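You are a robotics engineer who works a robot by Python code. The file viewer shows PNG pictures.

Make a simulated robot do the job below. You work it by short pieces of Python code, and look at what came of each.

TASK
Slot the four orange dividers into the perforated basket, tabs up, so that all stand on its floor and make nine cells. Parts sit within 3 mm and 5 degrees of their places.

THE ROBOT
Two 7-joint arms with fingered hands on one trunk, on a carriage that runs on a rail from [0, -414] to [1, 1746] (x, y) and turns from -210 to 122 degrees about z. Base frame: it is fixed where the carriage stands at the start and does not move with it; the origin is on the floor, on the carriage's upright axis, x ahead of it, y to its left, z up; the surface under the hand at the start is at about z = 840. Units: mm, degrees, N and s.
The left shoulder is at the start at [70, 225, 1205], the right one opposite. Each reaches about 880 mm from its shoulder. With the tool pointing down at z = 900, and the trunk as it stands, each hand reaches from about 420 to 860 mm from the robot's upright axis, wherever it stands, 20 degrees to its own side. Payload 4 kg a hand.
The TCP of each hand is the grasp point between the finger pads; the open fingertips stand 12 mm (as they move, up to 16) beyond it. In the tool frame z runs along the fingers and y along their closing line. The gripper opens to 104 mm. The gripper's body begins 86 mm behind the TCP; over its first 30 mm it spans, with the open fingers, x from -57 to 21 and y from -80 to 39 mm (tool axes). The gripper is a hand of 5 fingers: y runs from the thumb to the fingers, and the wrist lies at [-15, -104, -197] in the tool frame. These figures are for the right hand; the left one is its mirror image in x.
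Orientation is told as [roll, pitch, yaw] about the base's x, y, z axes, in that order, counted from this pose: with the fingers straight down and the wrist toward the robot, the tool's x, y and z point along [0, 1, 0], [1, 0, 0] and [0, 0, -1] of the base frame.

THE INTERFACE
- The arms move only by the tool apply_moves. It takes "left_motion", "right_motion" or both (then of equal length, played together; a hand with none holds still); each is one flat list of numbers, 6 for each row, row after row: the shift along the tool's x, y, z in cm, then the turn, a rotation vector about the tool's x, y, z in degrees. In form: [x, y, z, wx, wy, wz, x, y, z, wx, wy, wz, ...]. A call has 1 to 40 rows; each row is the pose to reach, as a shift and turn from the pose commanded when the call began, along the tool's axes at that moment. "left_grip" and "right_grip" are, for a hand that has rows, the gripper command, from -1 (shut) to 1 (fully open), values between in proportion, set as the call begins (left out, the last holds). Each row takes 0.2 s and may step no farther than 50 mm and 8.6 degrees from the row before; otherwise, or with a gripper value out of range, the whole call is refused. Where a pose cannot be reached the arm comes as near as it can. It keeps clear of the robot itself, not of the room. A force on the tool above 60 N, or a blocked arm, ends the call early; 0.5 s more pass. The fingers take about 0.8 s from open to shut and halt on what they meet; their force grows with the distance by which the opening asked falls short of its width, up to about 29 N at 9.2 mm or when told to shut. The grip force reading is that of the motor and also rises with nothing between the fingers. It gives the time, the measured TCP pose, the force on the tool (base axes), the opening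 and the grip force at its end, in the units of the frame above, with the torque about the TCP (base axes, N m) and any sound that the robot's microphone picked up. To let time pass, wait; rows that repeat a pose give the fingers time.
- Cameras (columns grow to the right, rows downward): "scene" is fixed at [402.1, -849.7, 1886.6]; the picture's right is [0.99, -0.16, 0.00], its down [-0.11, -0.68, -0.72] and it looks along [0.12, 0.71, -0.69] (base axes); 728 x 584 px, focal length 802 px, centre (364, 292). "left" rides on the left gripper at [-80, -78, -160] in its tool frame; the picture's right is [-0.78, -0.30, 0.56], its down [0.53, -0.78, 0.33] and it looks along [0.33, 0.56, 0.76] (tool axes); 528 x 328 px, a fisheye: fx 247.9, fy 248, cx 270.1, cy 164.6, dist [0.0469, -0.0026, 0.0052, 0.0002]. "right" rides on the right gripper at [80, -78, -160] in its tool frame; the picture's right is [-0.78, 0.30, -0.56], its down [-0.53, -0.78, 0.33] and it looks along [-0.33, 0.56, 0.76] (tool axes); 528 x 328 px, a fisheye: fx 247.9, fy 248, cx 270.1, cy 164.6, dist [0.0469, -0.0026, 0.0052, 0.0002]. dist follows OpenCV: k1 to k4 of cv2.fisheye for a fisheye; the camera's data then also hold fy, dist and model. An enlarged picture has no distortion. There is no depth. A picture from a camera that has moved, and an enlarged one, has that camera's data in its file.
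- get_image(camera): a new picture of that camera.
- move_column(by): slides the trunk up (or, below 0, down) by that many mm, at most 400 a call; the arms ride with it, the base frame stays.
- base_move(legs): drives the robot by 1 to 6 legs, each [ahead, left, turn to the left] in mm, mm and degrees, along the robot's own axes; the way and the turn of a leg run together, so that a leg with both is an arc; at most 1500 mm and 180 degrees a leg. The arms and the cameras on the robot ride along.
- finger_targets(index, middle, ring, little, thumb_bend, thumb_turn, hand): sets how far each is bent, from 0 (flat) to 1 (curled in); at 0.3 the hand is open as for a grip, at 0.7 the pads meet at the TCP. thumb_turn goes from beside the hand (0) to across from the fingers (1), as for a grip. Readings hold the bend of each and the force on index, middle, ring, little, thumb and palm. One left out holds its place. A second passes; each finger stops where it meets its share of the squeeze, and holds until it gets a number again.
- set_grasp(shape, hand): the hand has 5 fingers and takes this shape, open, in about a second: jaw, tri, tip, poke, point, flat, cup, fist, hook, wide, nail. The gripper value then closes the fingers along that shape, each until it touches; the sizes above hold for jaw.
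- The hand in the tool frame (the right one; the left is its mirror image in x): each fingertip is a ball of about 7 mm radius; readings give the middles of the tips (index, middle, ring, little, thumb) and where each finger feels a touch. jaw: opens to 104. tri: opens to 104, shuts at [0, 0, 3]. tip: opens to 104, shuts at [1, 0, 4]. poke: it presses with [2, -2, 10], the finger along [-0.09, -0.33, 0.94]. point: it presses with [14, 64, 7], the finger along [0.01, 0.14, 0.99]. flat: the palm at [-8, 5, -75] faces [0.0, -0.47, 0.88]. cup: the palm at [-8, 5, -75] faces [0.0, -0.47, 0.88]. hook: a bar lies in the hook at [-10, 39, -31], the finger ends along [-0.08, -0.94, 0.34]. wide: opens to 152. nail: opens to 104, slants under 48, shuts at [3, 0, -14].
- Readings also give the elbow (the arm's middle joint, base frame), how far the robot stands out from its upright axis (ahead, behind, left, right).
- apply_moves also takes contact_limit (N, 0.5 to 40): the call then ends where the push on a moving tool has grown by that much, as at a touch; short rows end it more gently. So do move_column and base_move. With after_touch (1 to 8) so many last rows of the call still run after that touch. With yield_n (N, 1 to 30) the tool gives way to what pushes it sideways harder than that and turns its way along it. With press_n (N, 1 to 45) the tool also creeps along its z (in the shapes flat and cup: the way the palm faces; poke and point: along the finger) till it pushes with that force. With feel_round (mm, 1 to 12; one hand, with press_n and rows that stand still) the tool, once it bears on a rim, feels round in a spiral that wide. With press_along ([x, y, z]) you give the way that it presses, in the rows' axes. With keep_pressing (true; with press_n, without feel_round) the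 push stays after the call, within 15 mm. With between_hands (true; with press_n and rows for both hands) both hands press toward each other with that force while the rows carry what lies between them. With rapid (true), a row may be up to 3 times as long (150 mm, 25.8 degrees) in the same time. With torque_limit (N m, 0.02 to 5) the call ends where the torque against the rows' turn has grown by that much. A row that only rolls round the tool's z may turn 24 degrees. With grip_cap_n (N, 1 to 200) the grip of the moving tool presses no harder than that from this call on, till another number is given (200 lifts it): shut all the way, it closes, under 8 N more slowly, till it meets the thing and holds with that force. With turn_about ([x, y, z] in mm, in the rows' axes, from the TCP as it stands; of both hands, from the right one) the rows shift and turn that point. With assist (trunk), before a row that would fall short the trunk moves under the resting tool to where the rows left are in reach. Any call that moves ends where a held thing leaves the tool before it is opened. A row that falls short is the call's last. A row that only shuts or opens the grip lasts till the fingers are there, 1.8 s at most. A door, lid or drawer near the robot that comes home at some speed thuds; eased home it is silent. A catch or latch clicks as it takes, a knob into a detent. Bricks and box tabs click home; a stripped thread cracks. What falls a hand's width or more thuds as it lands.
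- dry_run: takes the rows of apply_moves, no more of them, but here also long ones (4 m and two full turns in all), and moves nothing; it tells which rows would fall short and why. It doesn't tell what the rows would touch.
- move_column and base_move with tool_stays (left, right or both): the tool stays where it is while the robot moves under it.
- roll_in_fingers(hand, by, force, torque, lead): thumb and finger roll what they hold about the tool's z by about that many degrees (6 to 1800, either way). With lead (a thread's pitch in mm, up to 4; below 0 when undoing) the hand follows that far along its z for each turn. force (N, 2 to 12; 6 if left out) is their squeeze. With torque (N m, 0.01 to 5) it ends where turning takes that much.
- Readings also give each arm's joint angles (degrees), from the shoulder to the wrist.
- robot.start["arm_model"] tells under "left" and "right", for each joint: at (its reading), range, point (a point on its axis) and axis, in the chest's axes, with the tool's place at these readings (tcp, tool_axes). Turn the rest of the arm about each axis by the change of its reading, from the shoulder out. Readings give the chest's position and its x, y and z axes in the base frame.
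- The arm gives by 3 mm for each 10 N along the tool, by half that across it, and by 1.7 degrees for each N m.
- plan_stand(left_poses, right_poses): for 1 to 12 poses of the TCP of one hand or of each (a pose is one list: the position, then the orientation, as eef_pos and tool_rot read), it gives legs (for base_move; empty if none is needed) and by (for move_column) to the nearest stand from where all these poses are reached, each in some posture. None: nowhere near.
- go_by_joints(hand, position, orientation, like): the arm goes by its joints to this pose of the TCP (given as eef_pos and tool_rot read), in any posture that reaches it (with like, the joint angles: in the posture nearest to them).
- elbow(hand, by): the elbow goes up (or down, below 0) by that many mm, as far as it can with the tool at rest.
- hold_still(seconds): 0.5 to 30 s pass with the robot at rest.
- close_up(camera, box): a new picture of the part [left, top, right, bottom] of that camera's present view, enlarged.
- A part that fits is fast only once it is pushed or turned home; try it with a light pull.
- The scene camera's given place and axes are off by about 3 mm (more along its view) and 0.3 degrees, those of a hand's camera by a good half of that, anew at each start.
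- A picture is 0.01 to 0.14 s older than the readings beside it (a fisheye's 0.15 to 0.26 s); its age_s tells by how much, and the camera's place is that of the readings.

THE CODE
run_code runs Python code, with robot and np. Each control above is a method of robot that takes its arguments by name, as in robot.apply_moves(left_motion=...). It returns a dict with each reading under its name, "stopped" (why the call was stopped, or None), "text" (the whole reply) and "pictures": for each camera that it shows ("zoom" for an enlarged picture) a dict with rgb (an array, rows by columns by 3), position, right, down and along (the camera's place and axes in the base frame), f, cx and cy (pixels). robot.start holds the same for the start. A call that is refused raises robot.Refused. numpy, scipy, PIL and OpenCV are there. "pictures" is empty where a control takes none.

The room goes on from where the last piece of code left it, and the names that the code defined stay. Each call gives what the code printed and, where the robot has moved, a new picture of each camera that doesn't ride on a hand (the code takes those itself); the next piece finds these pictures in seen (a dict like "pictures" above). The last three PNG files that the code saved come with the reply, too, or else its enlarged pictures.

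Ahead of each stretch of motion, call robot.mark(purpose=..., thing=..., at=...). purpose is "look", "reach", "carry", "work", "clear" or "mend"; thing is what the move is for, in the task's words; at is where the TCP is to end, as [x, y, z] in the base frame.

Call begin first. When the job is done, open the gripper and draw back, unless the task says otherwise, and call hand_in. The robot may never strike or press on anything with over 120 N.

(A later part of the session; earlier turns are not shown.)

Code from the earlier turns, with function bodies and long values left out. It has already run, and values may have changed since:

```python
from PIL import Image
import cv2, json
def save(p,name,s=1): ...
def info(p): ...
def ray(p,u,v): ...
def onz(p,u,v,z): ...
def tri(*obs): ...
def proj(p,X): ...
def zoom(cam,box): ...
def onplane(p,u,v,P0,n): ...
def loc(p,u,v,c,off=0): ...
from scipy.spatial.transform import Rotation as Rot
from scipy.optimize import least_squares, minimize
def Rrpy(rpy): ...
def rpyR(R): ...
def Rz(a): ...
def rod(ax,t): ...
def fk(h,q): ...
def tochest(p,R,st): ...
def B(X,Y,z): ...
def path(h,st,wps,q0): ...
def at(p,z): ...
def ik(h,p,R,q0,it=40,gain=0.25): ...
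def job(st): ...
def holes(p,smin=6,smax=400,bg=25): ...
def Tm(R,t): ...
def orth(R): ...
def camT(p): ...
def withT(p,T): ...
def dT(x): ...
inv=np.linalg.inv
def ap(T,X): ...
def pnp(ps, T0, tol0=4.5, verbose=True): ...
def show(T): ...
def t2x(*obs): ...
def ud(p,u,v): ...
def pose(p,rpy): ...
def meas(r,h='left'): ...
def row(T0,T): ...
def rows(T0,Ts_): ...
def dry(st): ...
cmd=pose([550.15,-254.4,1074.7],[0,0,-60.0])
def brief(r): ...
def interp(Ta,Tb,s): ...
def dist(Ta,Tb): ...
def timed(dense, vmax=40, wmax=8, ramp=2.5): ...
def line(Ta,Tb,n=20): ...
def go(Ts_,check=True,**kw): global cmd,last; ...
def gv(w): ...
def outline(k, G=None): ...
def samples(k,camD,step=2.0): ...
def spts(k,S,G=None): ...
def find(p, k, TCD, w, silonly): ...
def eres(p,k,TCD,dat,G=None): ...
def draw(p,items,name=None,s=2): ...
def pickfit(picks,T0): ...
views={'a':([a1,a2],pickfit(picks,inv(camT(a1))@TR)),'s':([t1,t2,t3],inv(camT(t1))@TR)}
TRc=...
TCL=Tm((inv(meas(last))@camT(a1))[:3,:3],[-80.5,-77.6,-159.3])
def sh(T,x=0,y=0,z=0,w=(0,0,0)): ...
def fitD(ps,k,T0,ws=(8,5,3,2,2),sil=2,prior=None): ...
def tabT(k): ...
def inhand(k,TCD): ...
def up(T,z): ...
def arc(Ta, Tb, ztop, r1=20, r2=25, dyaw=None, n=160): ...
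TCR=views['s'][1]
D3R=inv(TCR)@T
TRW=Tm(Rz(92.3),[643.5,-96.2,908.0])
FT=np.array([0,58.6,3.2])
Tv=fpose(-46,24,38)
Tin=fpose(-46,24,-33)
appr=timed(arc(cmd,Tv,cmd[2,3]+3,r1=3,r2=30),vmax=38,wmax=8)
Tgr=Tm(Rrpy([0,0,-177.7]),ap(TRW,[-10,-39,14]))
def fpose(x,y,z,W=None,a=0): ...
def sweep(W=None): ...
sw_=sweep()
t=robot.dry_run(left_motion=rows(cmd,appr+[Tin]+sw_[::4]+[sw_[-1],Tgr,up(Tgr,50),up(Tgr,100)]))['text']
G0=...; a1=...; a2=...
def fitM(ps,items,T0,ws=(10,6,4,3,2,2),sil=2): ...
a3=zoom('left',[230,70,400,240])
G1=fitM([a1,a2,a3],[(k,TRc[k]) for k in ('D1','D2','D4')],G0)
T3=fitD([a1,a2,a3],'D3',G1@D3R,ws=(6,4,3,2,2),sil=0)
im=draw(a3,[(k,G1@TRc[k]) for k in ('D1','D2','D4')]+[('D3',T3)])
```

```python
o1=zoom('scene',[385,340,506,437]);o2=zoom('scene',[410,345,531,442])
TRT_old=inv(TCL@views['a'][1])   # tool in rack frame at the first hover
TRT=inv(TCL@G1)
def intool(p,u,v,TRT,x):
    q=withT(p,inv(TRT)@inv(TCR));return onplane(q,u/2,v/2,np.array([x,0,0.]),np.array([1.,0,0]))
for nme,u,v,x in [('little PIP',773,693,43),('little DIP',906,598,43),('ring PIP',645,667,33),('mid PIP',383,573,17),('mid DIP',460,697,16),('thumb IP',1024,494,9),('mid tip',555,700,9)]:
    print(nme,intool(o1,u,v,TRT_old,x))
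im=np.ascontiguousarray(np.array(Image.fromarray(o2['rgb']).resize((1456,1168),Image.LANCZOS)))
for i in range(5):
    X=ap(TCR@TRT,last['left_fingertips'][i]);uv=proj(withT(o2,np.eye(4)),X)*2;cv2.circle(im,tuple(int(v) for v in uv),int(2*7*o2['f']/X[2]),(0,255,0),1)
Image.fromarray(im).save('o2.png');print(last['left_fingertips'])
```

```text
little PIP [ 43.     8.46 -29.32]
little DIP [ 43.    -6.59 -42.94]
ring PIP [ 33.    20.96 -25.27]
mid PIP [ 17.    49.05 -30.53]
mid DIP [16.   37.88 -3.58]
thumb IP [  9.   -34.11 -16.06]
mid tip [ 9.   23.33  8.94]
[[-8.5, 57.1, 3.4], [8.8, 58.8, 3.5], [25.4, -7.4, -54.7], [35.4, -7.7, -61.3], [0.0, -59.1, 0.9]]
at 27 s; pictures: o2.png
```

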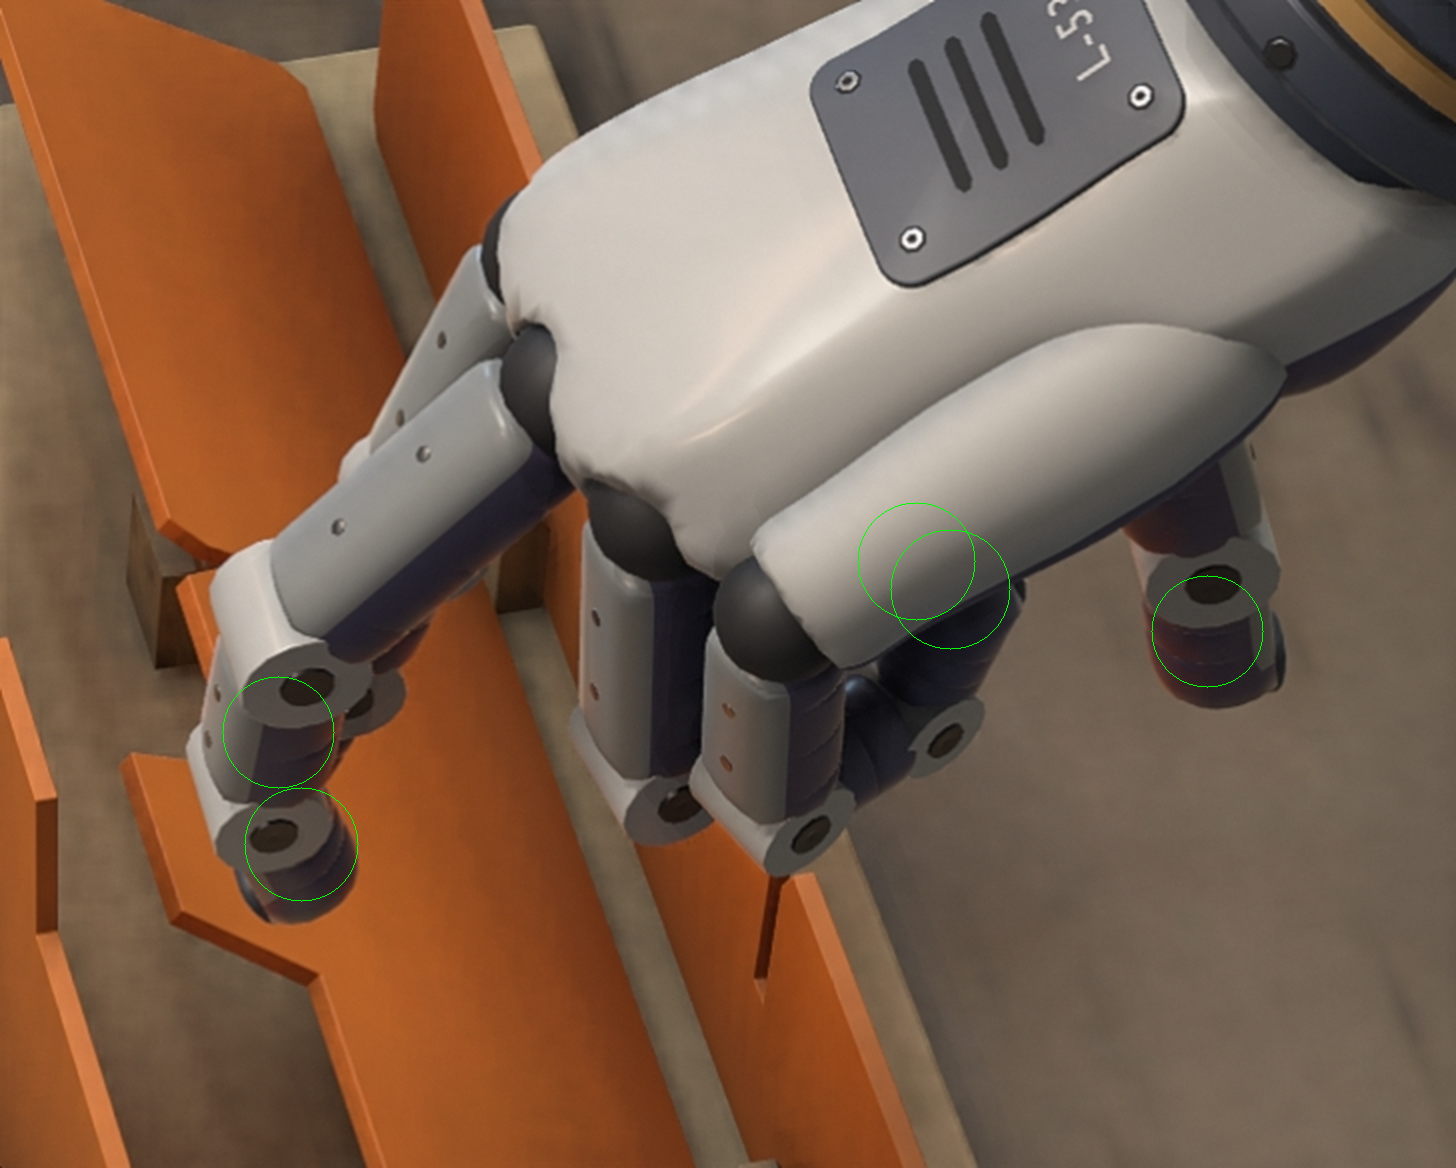

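```python
W=Tm(Rz(92.5),[642.45,-98.76,906.6])
X0=-47
def fpose(x,y,z,W,a=0):
    R=Rrpy([0,0,-177.5])@Rot.from_euler('x',a,degrees=True).as_matrix();return Tm(R,ap(W,[x,y,z])-R@np.array([0,58.0,3.4]))
dn=line(cmd,fpose(X0,24,10,W,1),5)+line(fpose(X0,24,10,W,1),fpose(X0,24,-32,W,2),8)[1:]
r=go(timed(dn,vmax=14,ramp=1.5))
o=[cmd.copy(),fpose(X0,20,-33,W,4)]
for ph in np.linspace(54.6,0,25):
    f=np.radians(ph);k=ph/54.6
    o.append(fpose(X0,-39.4+3*np.cos(f)+60*np.sin(f)+7-2*k,-60+60*np.cos(f)-7.5,W,a=6+10*(1-k)))
o.append(fpose(X0,-29.4-2.0,-7.5,W,16))
if not r['stopped'] and np.linalg.norm(r['left_force'])<2.5:
    r=go(timed(o,vmax=4.5,wmax=3,ramp=1.5),contact_limit=4)
a3=zoom('left',[230,70,400,240]);save(a3,'a3.png',2)
o2=zoom('scene',[400,345,521,442]);save(o2,'o2.png',2)
```

```text
t 30.5 stop None pos [678.2, -144.4, 880.2] rot [-0.1, 1.8, -177.8] F [-0.1, 0.6, 0.2] M [0.0, 0.03, -0.04] w 96.3 gf 0.1
  ff [0.0, 0.1, 0.0, 0.1, 0.0, 0.1] tips [[-8.5, 57.1, 3.4], [8.8, 58.8, 3.5], [0.0, -59.1, 0.9]] q [68.8, 48.5, -68.0, 39.0, 104.3, -104.9, -127.1] chest z 1205.2
   ["left joints allow a turn about the tool's z of: [50.0, -280.0]"]
   cmd-meas [-0.16 -0.11  0.18  0.2   0.09 -0.3 ] 7 rows
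t 34.6 stop None pos [731.6, -141.0, 916.9] rot [0.0, 15.9, -177.6] F [-1.1, -0.5, -0.2] M [-0.01, 0.02, -0.02] w 94.9 gf 0.0
  ff [0.0, 0.1, 0.0, 0.0, 0.0, 0.0] tips [[-9.7, 59.3, 1.9], [8.8, 58.8, 3.5], [0.0, -59.1, 0.9]] q [74.0, 51.6, -69.2, 44.1, 94.3, -100.9, -125.3] chest z 1205.2
   ["left joints allow a turn about the tool's z of: [60.0, -280.0]"]
   cmd-meas [ 0.91  0.57 -1.67  0.1  -0.03 -0.1 ] 17 rows
at 36 s; pictures: scene, a3.png, o2.png
```

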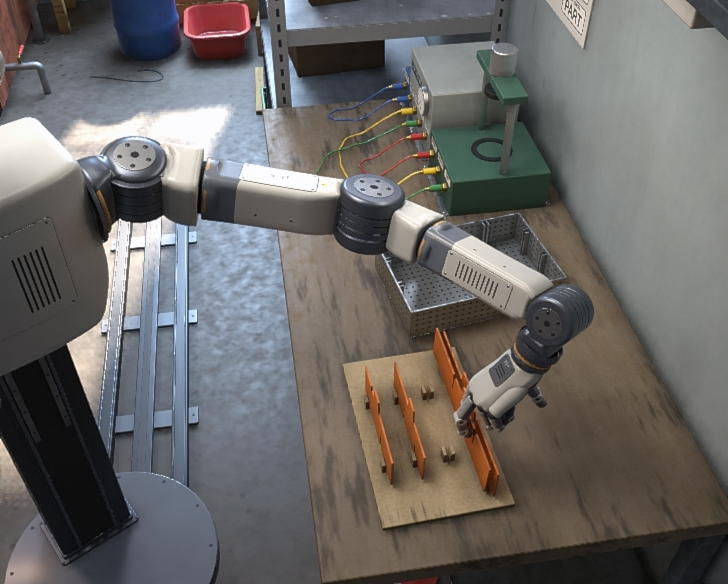

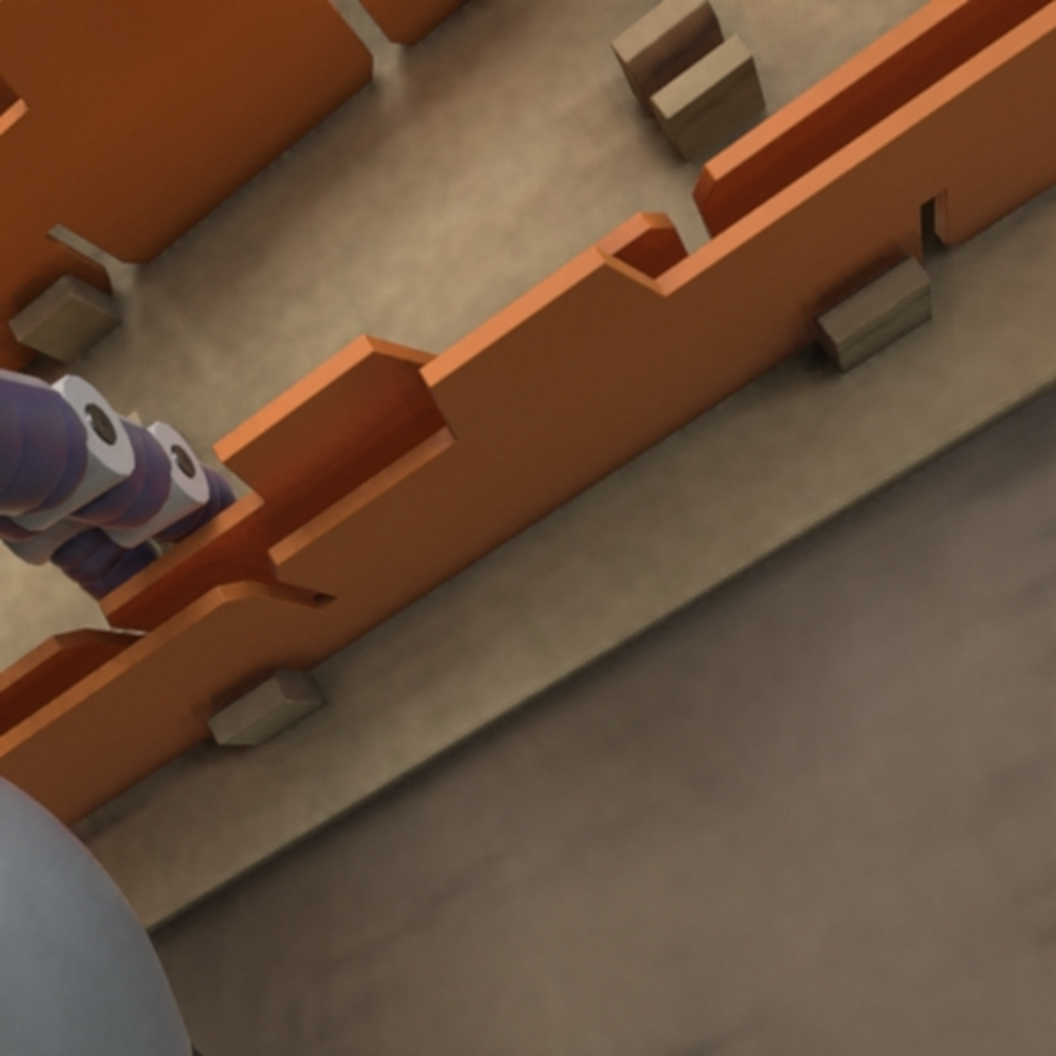

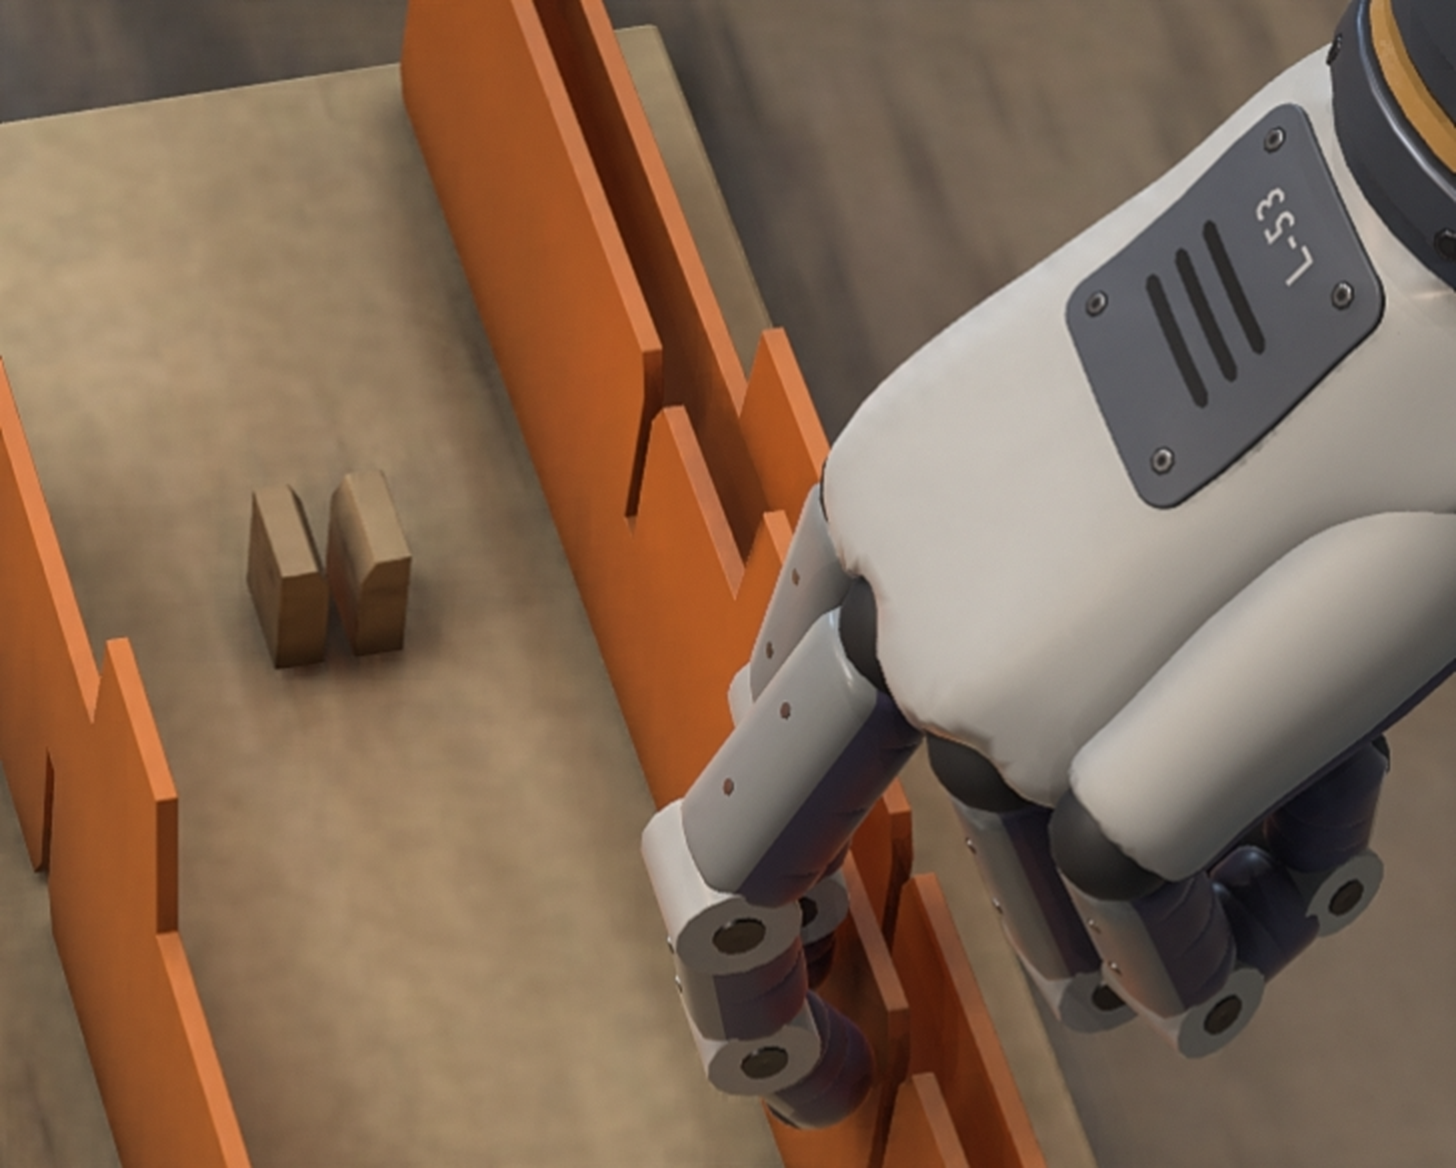

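```python
a2=zoom('left',[330,40,510,220]);m1=zoom('scene',[390,315,511,412]);m2=zoom('scene',[400,410,521,507])
G1=fitM([a2,a3],[(k,TRc[k]) for k in ('D2','D4','D1')],inv(TCL)@inv(cmd)@W,ws=(6,4,3,2,2),sil=0)
T3=pickfit([(a3,220,453,(-33,0,22)),(a3,369,344,(-7,0,22)),(a3,641,221,(30,0,0)),(a3,711,173,(40,0,0)),(a3,103,605,(-70,0,0)),(a3,256,496,(-37,0,0))],G1@Tm(np.eye(3),[10,-38,0]))
T3=fitD([a2,a3],'D3',T3,ws=(4,3,2,2),sil=0);print('D3 (hand cam)',show(inv(G1)@T3))
Gs=fitM([m1,m2],[(k,TRc[k]) for k in ('D2','D4')],TCR,ws=(3,2,2),sil=0);print(show(inv(TCR)@Gs))
T3s=fitD([m1,m2],'D3',Gs@inv(G1)@T3,ws=(4,3,2,2),sil=0);print('D3 (scene)',show(inv(Gs)@T3s))
print('rack via cmd',show(cmd@TCL@G1),'via cam',show(camT(a3)@G1))
for i in (0,1,4): print('tip in rack',ap(inv(TCL@G1),last['left_fingertips'][i]))
draw(m2,[('D3',T3s)],'m2.png');draw(a2,[('D3',T3)],'a2.png')
```

```text
fitM n 763 med 0.23 p90 0.51
pick rms 1.1908779598976036
fit D3 n 410 med 0.23 p90 0.76 sd [0.02 0.03 0.08 0.05 0.04 0.02]
D3 (hand cam) [ 10.42 -38.65   0.18   1.54   0.04  -0.04]
fitM n 809 med 0.01 p90 0.5
[ 0.71 -0.37 -1.09  0.01 -0.02  0.01]
fit D3 n 497 med 0.01 p90 0.26 sd [0.27 0.13 0.38 0.01 0.03 0.01]
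D3 (scene) [  9.18 -38.11   1.84   1.69   0.08  -0.03]
rack via cmd [643.01 -97.71 908.27  -0.02  -0.06  92.76] via cam [642.12 -97.82 907.82  -0.21  -0.    92.47]
tip in rack [-38.47 -28.95  -8.06]
tip in rack [-56.97 -29.79  -9.44]
tip in rack [ -48.66 -142.46   25.51]
at 39 s; pictures: m2.png, a2.png
```

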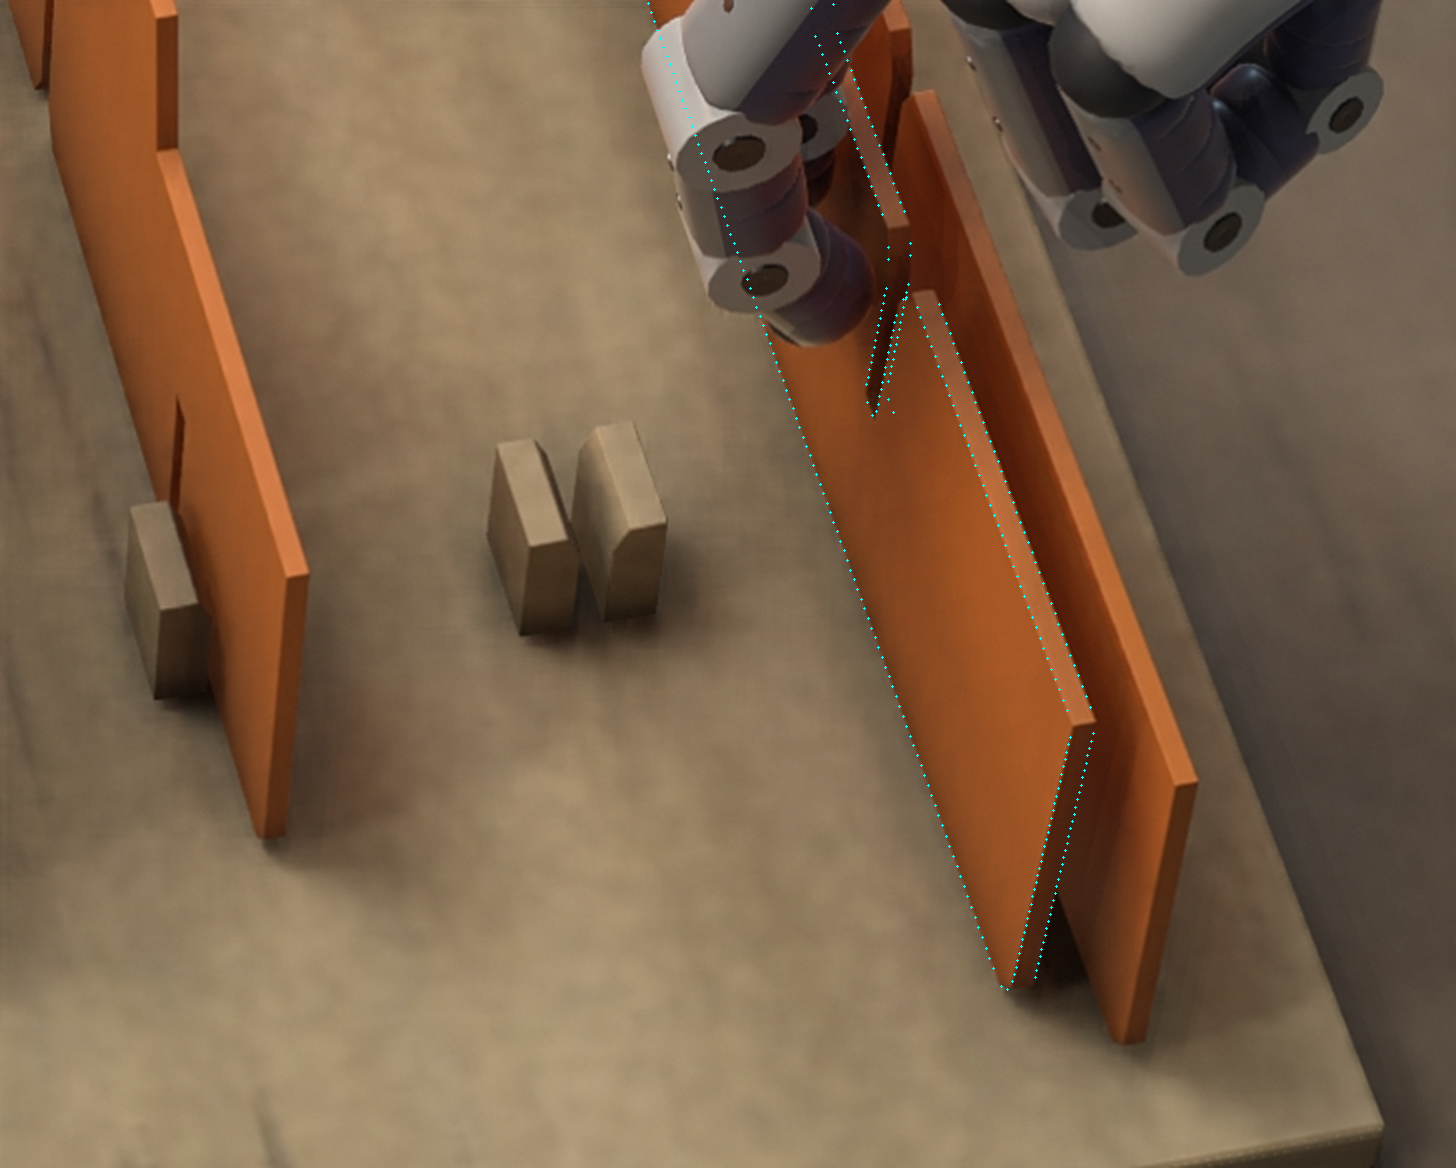

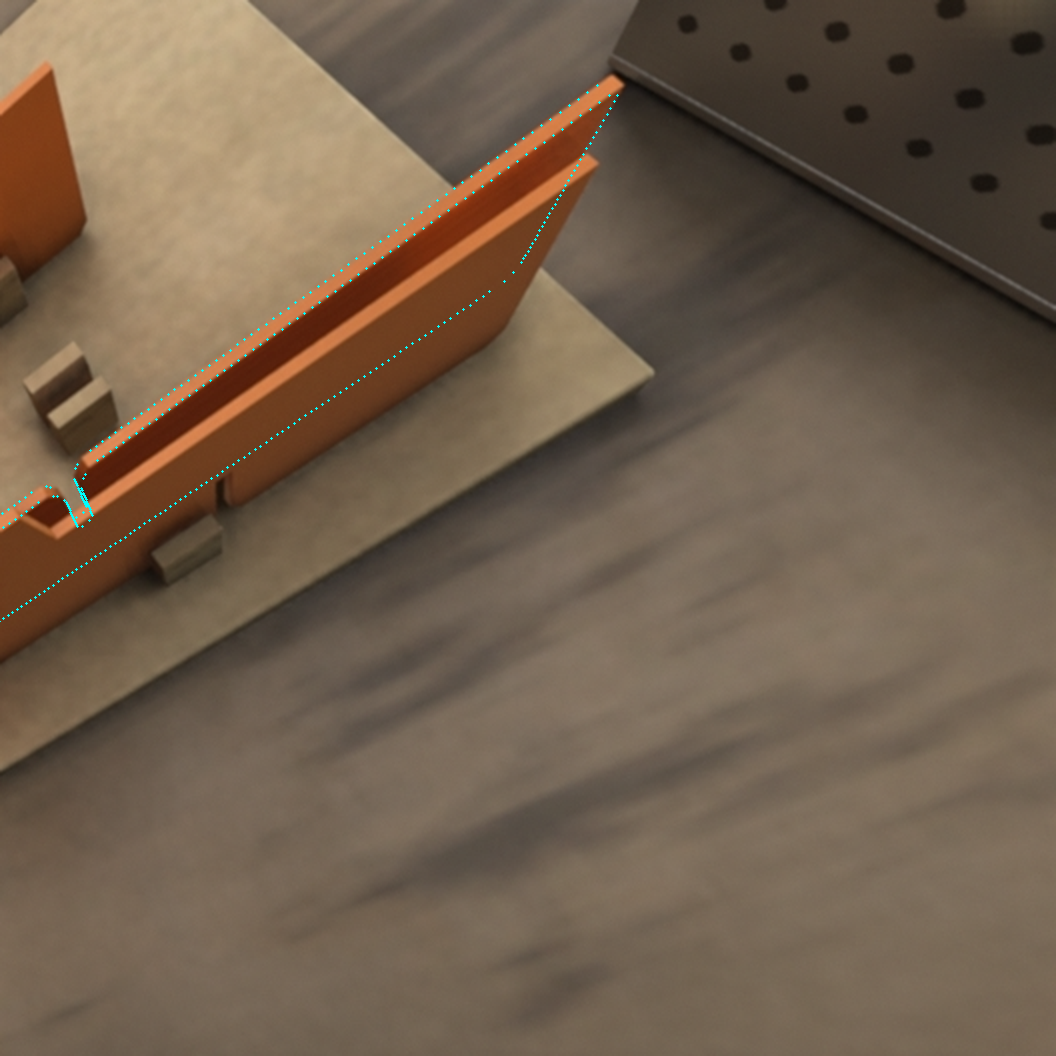

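```python
W=Tm(Rz(92.55),[642.8,-98.0,907.8])
Tgr=Tm(Rrpy([0,0,-177.45]),ap(W,[-9.6,-38.9,14.5]))
Tmid=fpose(X0+8,4,10,W,5)
robot.mark(purpose='mend',thing='long divider with both slits up',at=[float(v) for v in Tgr[:3,3]])
p1=line(cmd,fpose(X0,-24,-6,W,15),3)+line(fpose(X0,-24,-6,W,15),Tmid,8)[1:]
r=go(timed(p1,vmax=12,wmax=5,ramp=1.0))
r=go(timed(line(cmd,Tgr),vmax=12,wmax=4,ramp=1.5),left_grip=gv(30))
b1=zoom('left',[235,140,365,270]);b2=zoom('left',[330,60,510,240])
G1=fitM([b1,b2],[(k,TRc[k]) for k in ('D2','D4','D1')],inv(TCL)@inv(cmd)@W,ws=(8,6,4,3,2,2),sil=2)
D3R=Tm(Rot.from_euler('x',1.55,degrees=True).as_matrix(),[10.4,-38.65,0.1])
TCD=fitD([b1,b2],'D3',G1@D3R,ws=(4,3,2,2),sil=0);print('D3 in rack',show(inv(G1)@TCD),'in hand',inhand('D3',TCD))
draw(b1,[('D3',TCD)],'a1.png')
```

```text
t 40.4 stop None pos [697.8, -133.6, 923.9] rot [-0.1, 4.9, -177.5] F [0.2, -0.1, -0.2] M [-0.04, 0.01, -0.03] w 94.9 gf 0.2
  ff [0.0, 0.1, 0.0, 0.0, 0.0, 0.0] tips [[-9.7, 59.3, 1.9], [8.8, 58.8, 3.5], [0.0, -59.1, 0.9]] q [73.8, 51.5, -69.3, 41.6, 103.1, -107.5, -125.4] chest z 1204.4
   ["left joints allow a turn about the tool's z of: [50.0, -280.0]"]
   cmd-meas [ 1.03 -0.32 -2.32  0.1   0.1  -0.  ] 4 rows
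t 42.3 stop None pos [681.5, -105.5, 921.6] rot [0.2, -0.1, -177.6] F [0.4, -0.5, 0.2] M [0.07, 0.02, 0.0] w 31.7 gf 7.1
  ff [0.0, 0.0, 0.0, 0.0, 0.0, 0.0] tips [[-9.3, 19.9, 4.5], [8.9, 23.4, 3.1], [-0.2, -22.3, 2.3]] q [69.6, 56.4, -66.7, 47.6, 107.9, -109.1, -124.0] chest z 1204.4
   ["left joints allow a turn about the tool's z of: [50.0, -280.0]"]
   cmd-meas [ 0.39 -0.57 -0.7   0.1  -0.2  -0.15] 5 rows
fitM n 504 med 0.18 p90 0.4
fit D3 n 219 med 0.5 p90 1.65 sd [0.04 0.06 0.2  0.08 0.11 0.04]
D3 in rack [ 12.06 -41.82   8.12   6.02   1.96  -0.09] in hand [-3.2  -3.69  5.63 -6.22  1.93 -0.09]
at 42 s; pictures: scene, a1.png
```

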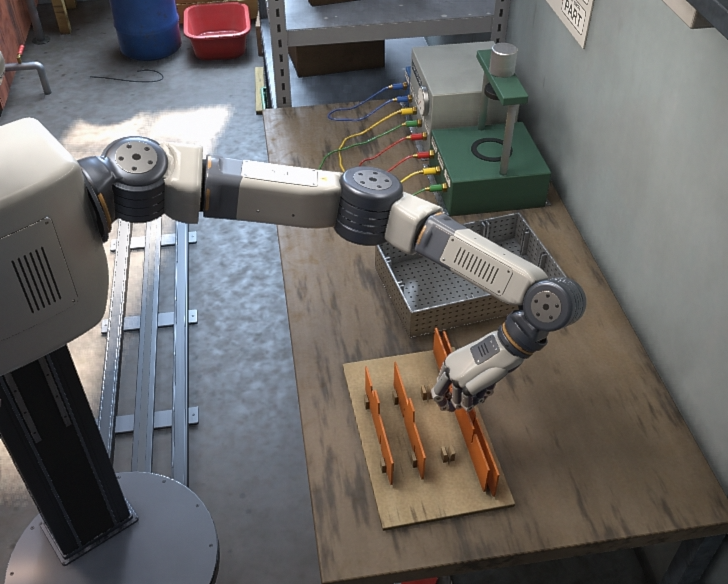

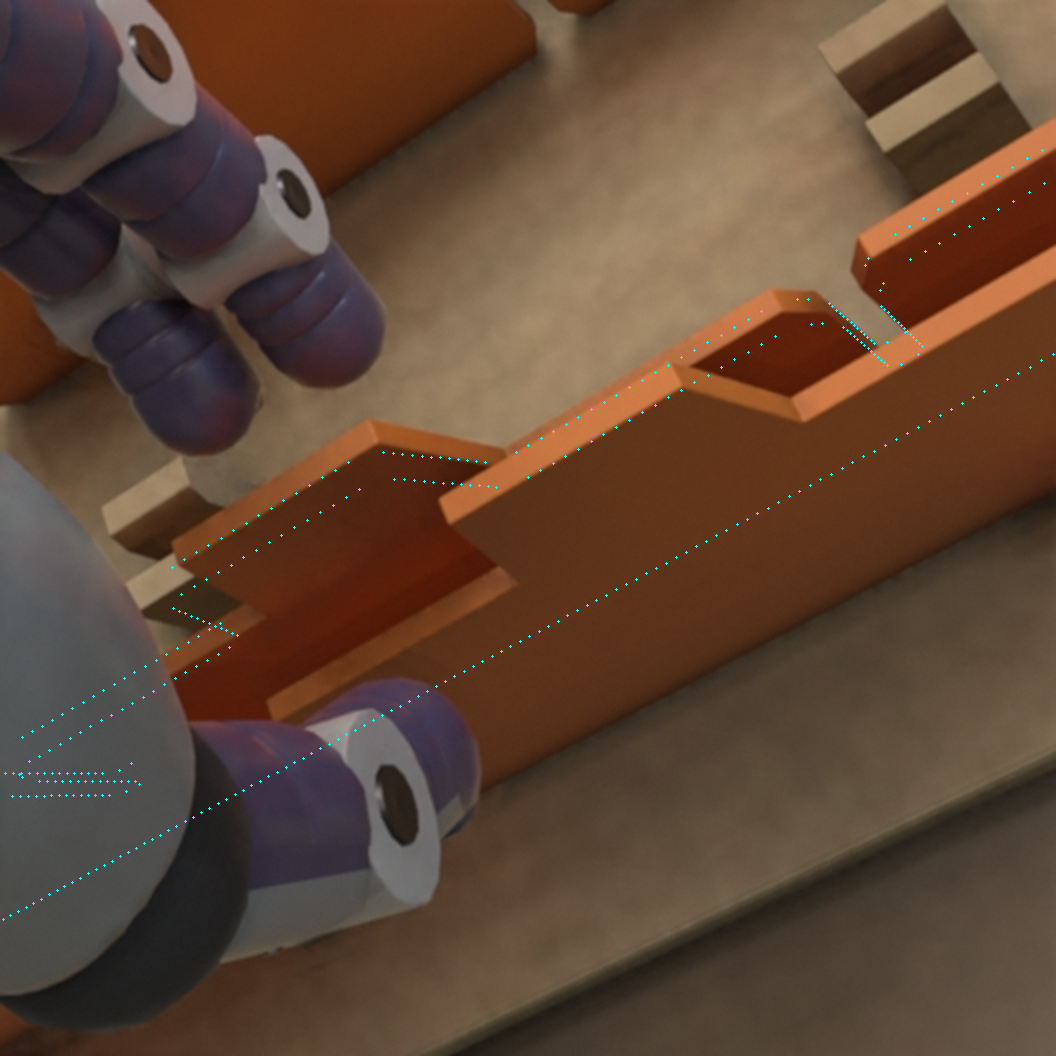

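```python
print('rack via cmd',show(cmd@TCL@G1),'via cam',show(camT(b1)@G1))
D3R=Tm(np.eye(3),[10.4,-37.9,0.0])
q=withT(b1,inv(G1))
for u,v,z in [(178,552,22),(374,432,22),(779,301,0),(863,247,0),(444,511,22),(677,375,22)]: print(onz(q,u/2,v/2,z))
TCD=fitD([b1,b2],'D3',G1@D3R,ws=(4,3,2,2),sil=0);print('D3 in rack',show(inv(G1)@TCD),'in hand',inhand('D3',TCD))
draw(b1,[('D3',TCD),('D4',G1@TRc['D4'])],'a1.png')
for i in (0,1,4): print('tip in rack',ap(inv(TCL@G1),last['left_fingertips'][i]))
```

```text
rack via cmd [643.47 -96.64 908.02   0.21  -0.04  92.83] via cam [641.93 -97.54 907.06   0.21   0.31  92.57]
[-22.18 -36.76  22.  ]
[  3.31 -36.96  22.  ]
[ 40.61 -37.06   0.  ]
[ 50.44 -36.71   0.  ]
[  7.1  -47.99  22.  ]
[ 33.04 -48.21  22.  ]
fit D3 n 324 med 0.24 p90 0.68 sd [0.03 0.04 0.09 0.05 0.05 0.02]
D3 in rack [ 10.49 -37.02   0.45  -0.18  -0.78  -0.36] in hand [-1.6   1.23 14.24 -0.03 -0.82  0.09]
tip in rack [ -1.71 -18.23   9.84]
tip in rack [-19.89 -14.63  11.24]
tip in rack [-11.02 -60.38  12.2 ]
at 42 s; pictures: a1.png
```

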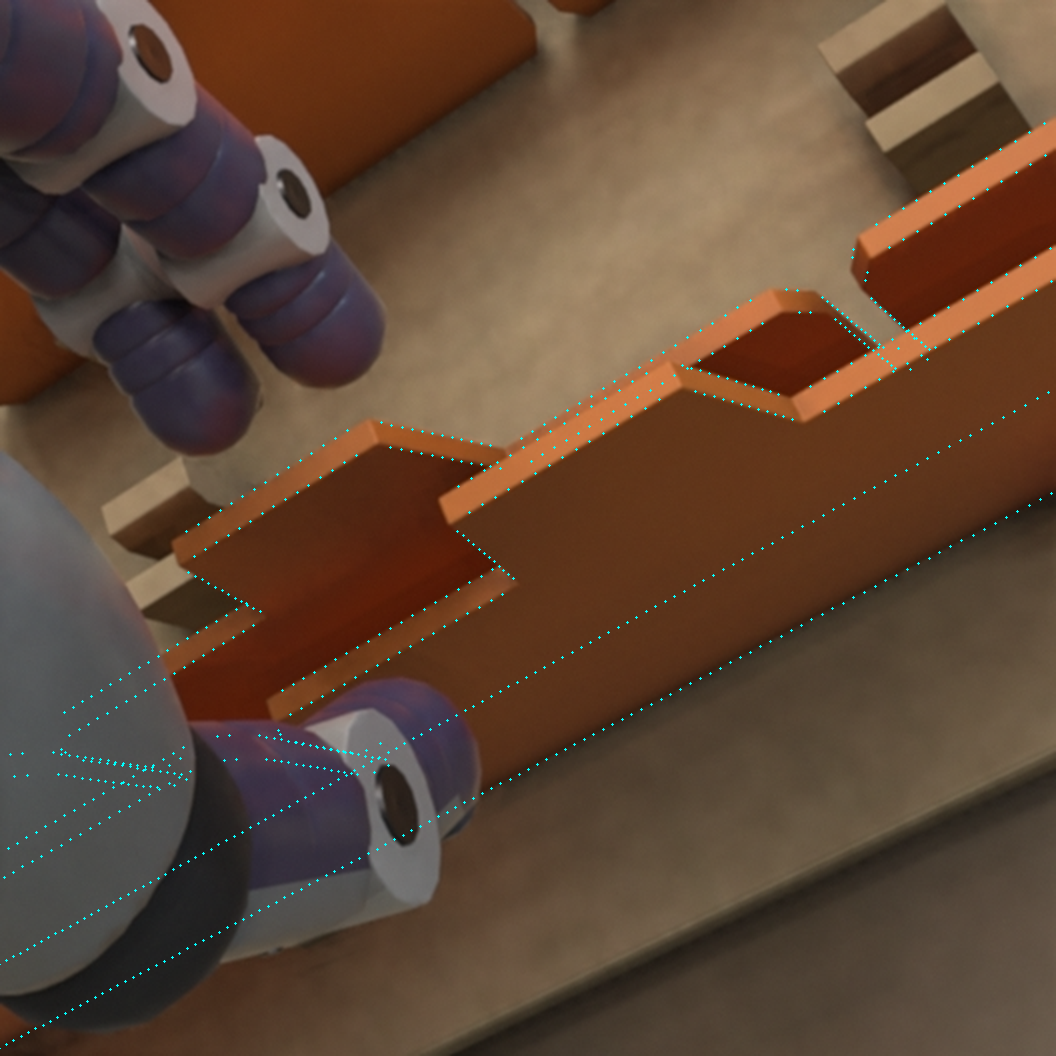

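```python
Tc=sh(cmd,-1.3,1.2,0.3)
r=go([Tc]*5,left_grip=-1,grip_cap_n=6)
b1=zoom('left',[235,140,365,270]);b2=zoom('left',[330,60,510,240])
TCD0=inv(TCL)@inv(dT(np.r_[-1.3,1.2,0.3,0,0,0]))@TCL@G1@Tm(np.eye(3),[10.5,-36.9,0.0])
draw(b1,[('D3',TCD0)],'a1.png')
print(r['left_fingertips'],r['left_bend'])
```

```text
t 43.9 stop None pos [680.0, -105.6, 922.0] rot [0.2, -0.1, -177.6] F [-0.6, 0.0, 0.5] M [-0.01, 0.03, 0.01] w 0.0 gf 6.4
  ff [2.6, 0.4, 0.1, 0.0, 2.9, 0.1] tips [[-9.1, 3.5, 4.1], [9.2, 5.0, 2.9], [-0.1, -10.9, 2.9]] q [69.4, 56.8, -66.6, 48.2, 108.1, -109.0, -123.8] chest z 1204.4
   ['left_touch: [[-8.5, -2.0, 5.3], [9.1, -1.3, 4.4], -, -, [0.6, -4.6, 3.1]]', "left joints allow a turn about the tool's z of: [50.0, -280.0]"]
   cmd-meas [-0.95 -0.87 -0.    0.1  -0.2  -0.15] 5 rows
[[-9.1, 3.5, 4.1], [9.2, 5.0, 2.9], [25.1, -7.5, -56.1], [36.9, -7.3, -61.8], [-0.1, -10.9, 2.9]] [0.7, 0.71, 0.95, 0.96, 0.68, 1.0]
at 44 s; pictures: scene, a1.png
```

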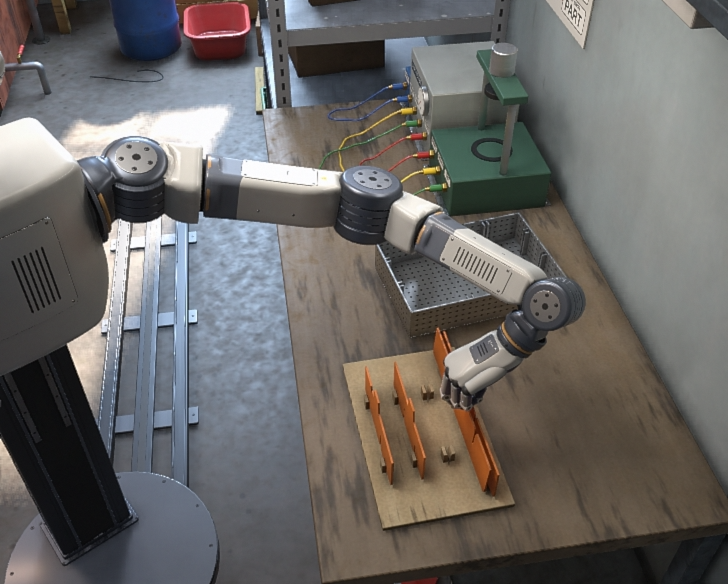

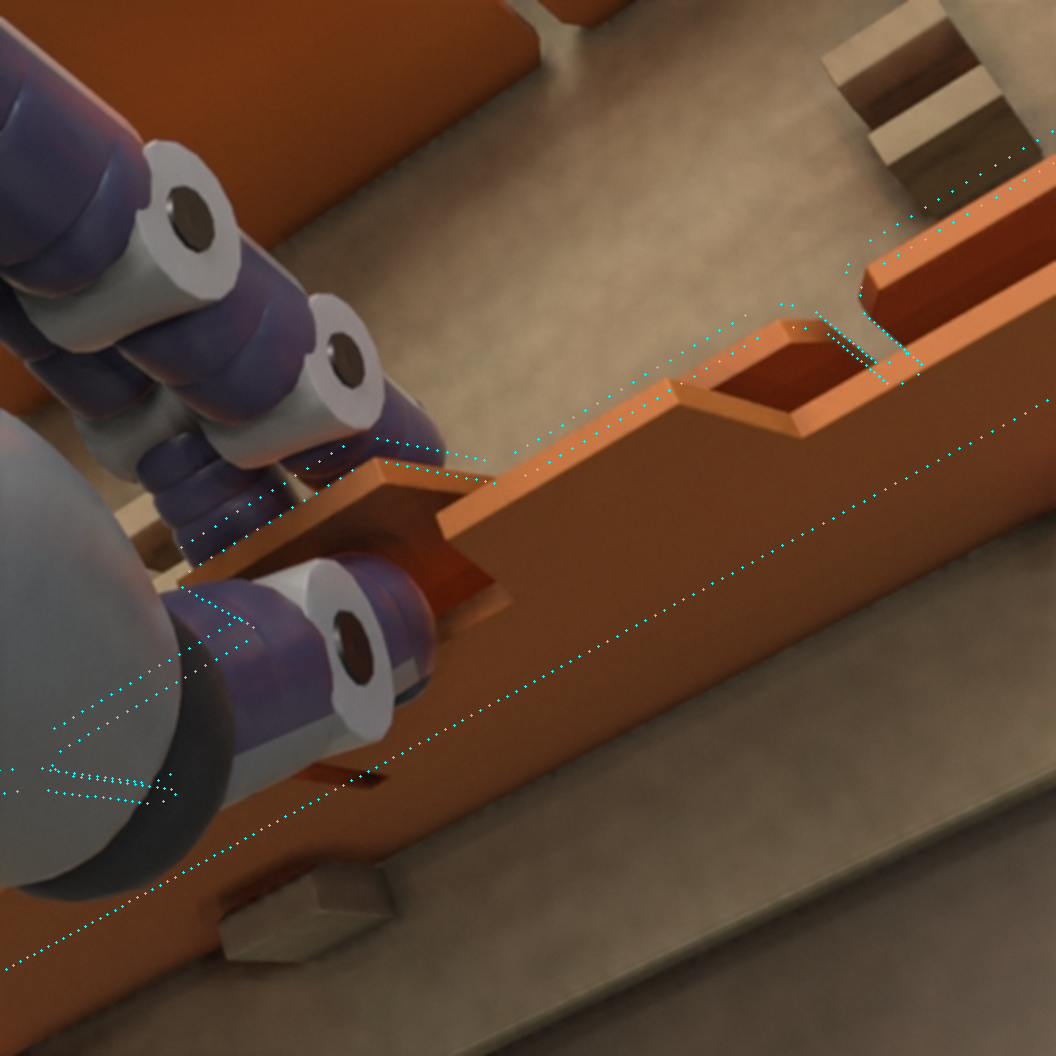

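```python
r=go([cmd.copy()]*2+[sh(cmd,0,0.7,-2),sh(cmd,0,2,-6),sh(cmd,0,3,-10),sh(cmd,0,3,-12)],left_grip=-1,grip_cap_n=11)
print(r['left_fingertips'],r['left_bend'])
b1=zoom('left',[235,140,365,270]);b2=zoom('left',[330,60,510,240]);m1=zoom('scene',[390,315,511,412]);m2=zoom('scene',[400,410,521,507])
draw(b1,[('D3',TCD0)],'a1.png');draw(b2,[('D3',TCD0)],'a2.png');save(m2,'m2.png',2)
```

```text
t 45.5 stop None pos [677.6, -104.7, 934.8] rot [0.2, -0.1, -177.6] F [-0.2, 0.4, -0.3] M [-0.03, 0.03, 0.02] w 0.0 gf 10.5
  ff [7.2, 3.9, 0.0, 0.1, 11.1, 0.0] tips [[-7.3, 3.5, 4.3], [8.1, 3.7, 3.1], [-0.6, -8.9, 3.0]] q [69.9, 57.7, -66.0, 50.2, 108.5, -109.8, -122.0] chest z 1204.4
   ['left_touch: [[-7.7, -2.5, 5.0], [8.8, -1.2, 2.7], -, -, [-0.2, -4.4, 2.5]]', "left joints allow a turn about the tool's z of: [50.0, -280.0]"]
   cmd-meas [ 0.05 -0.23  0.8   0.1  -0.2  -0.15] 6 rows
[[-7.3, 3.5, 4.3], [8.1, 3.7, 3.1], [25.0, -5.1, -64.8], [37.2, -4.4, -70.0], [-0.6, -8.9, 3.0]] [0.69, 0.71, 1.0, 1.0, 0.69, 1.0]
at 46 s; pictures: scene, a1.png, a2.png, m2.png
```

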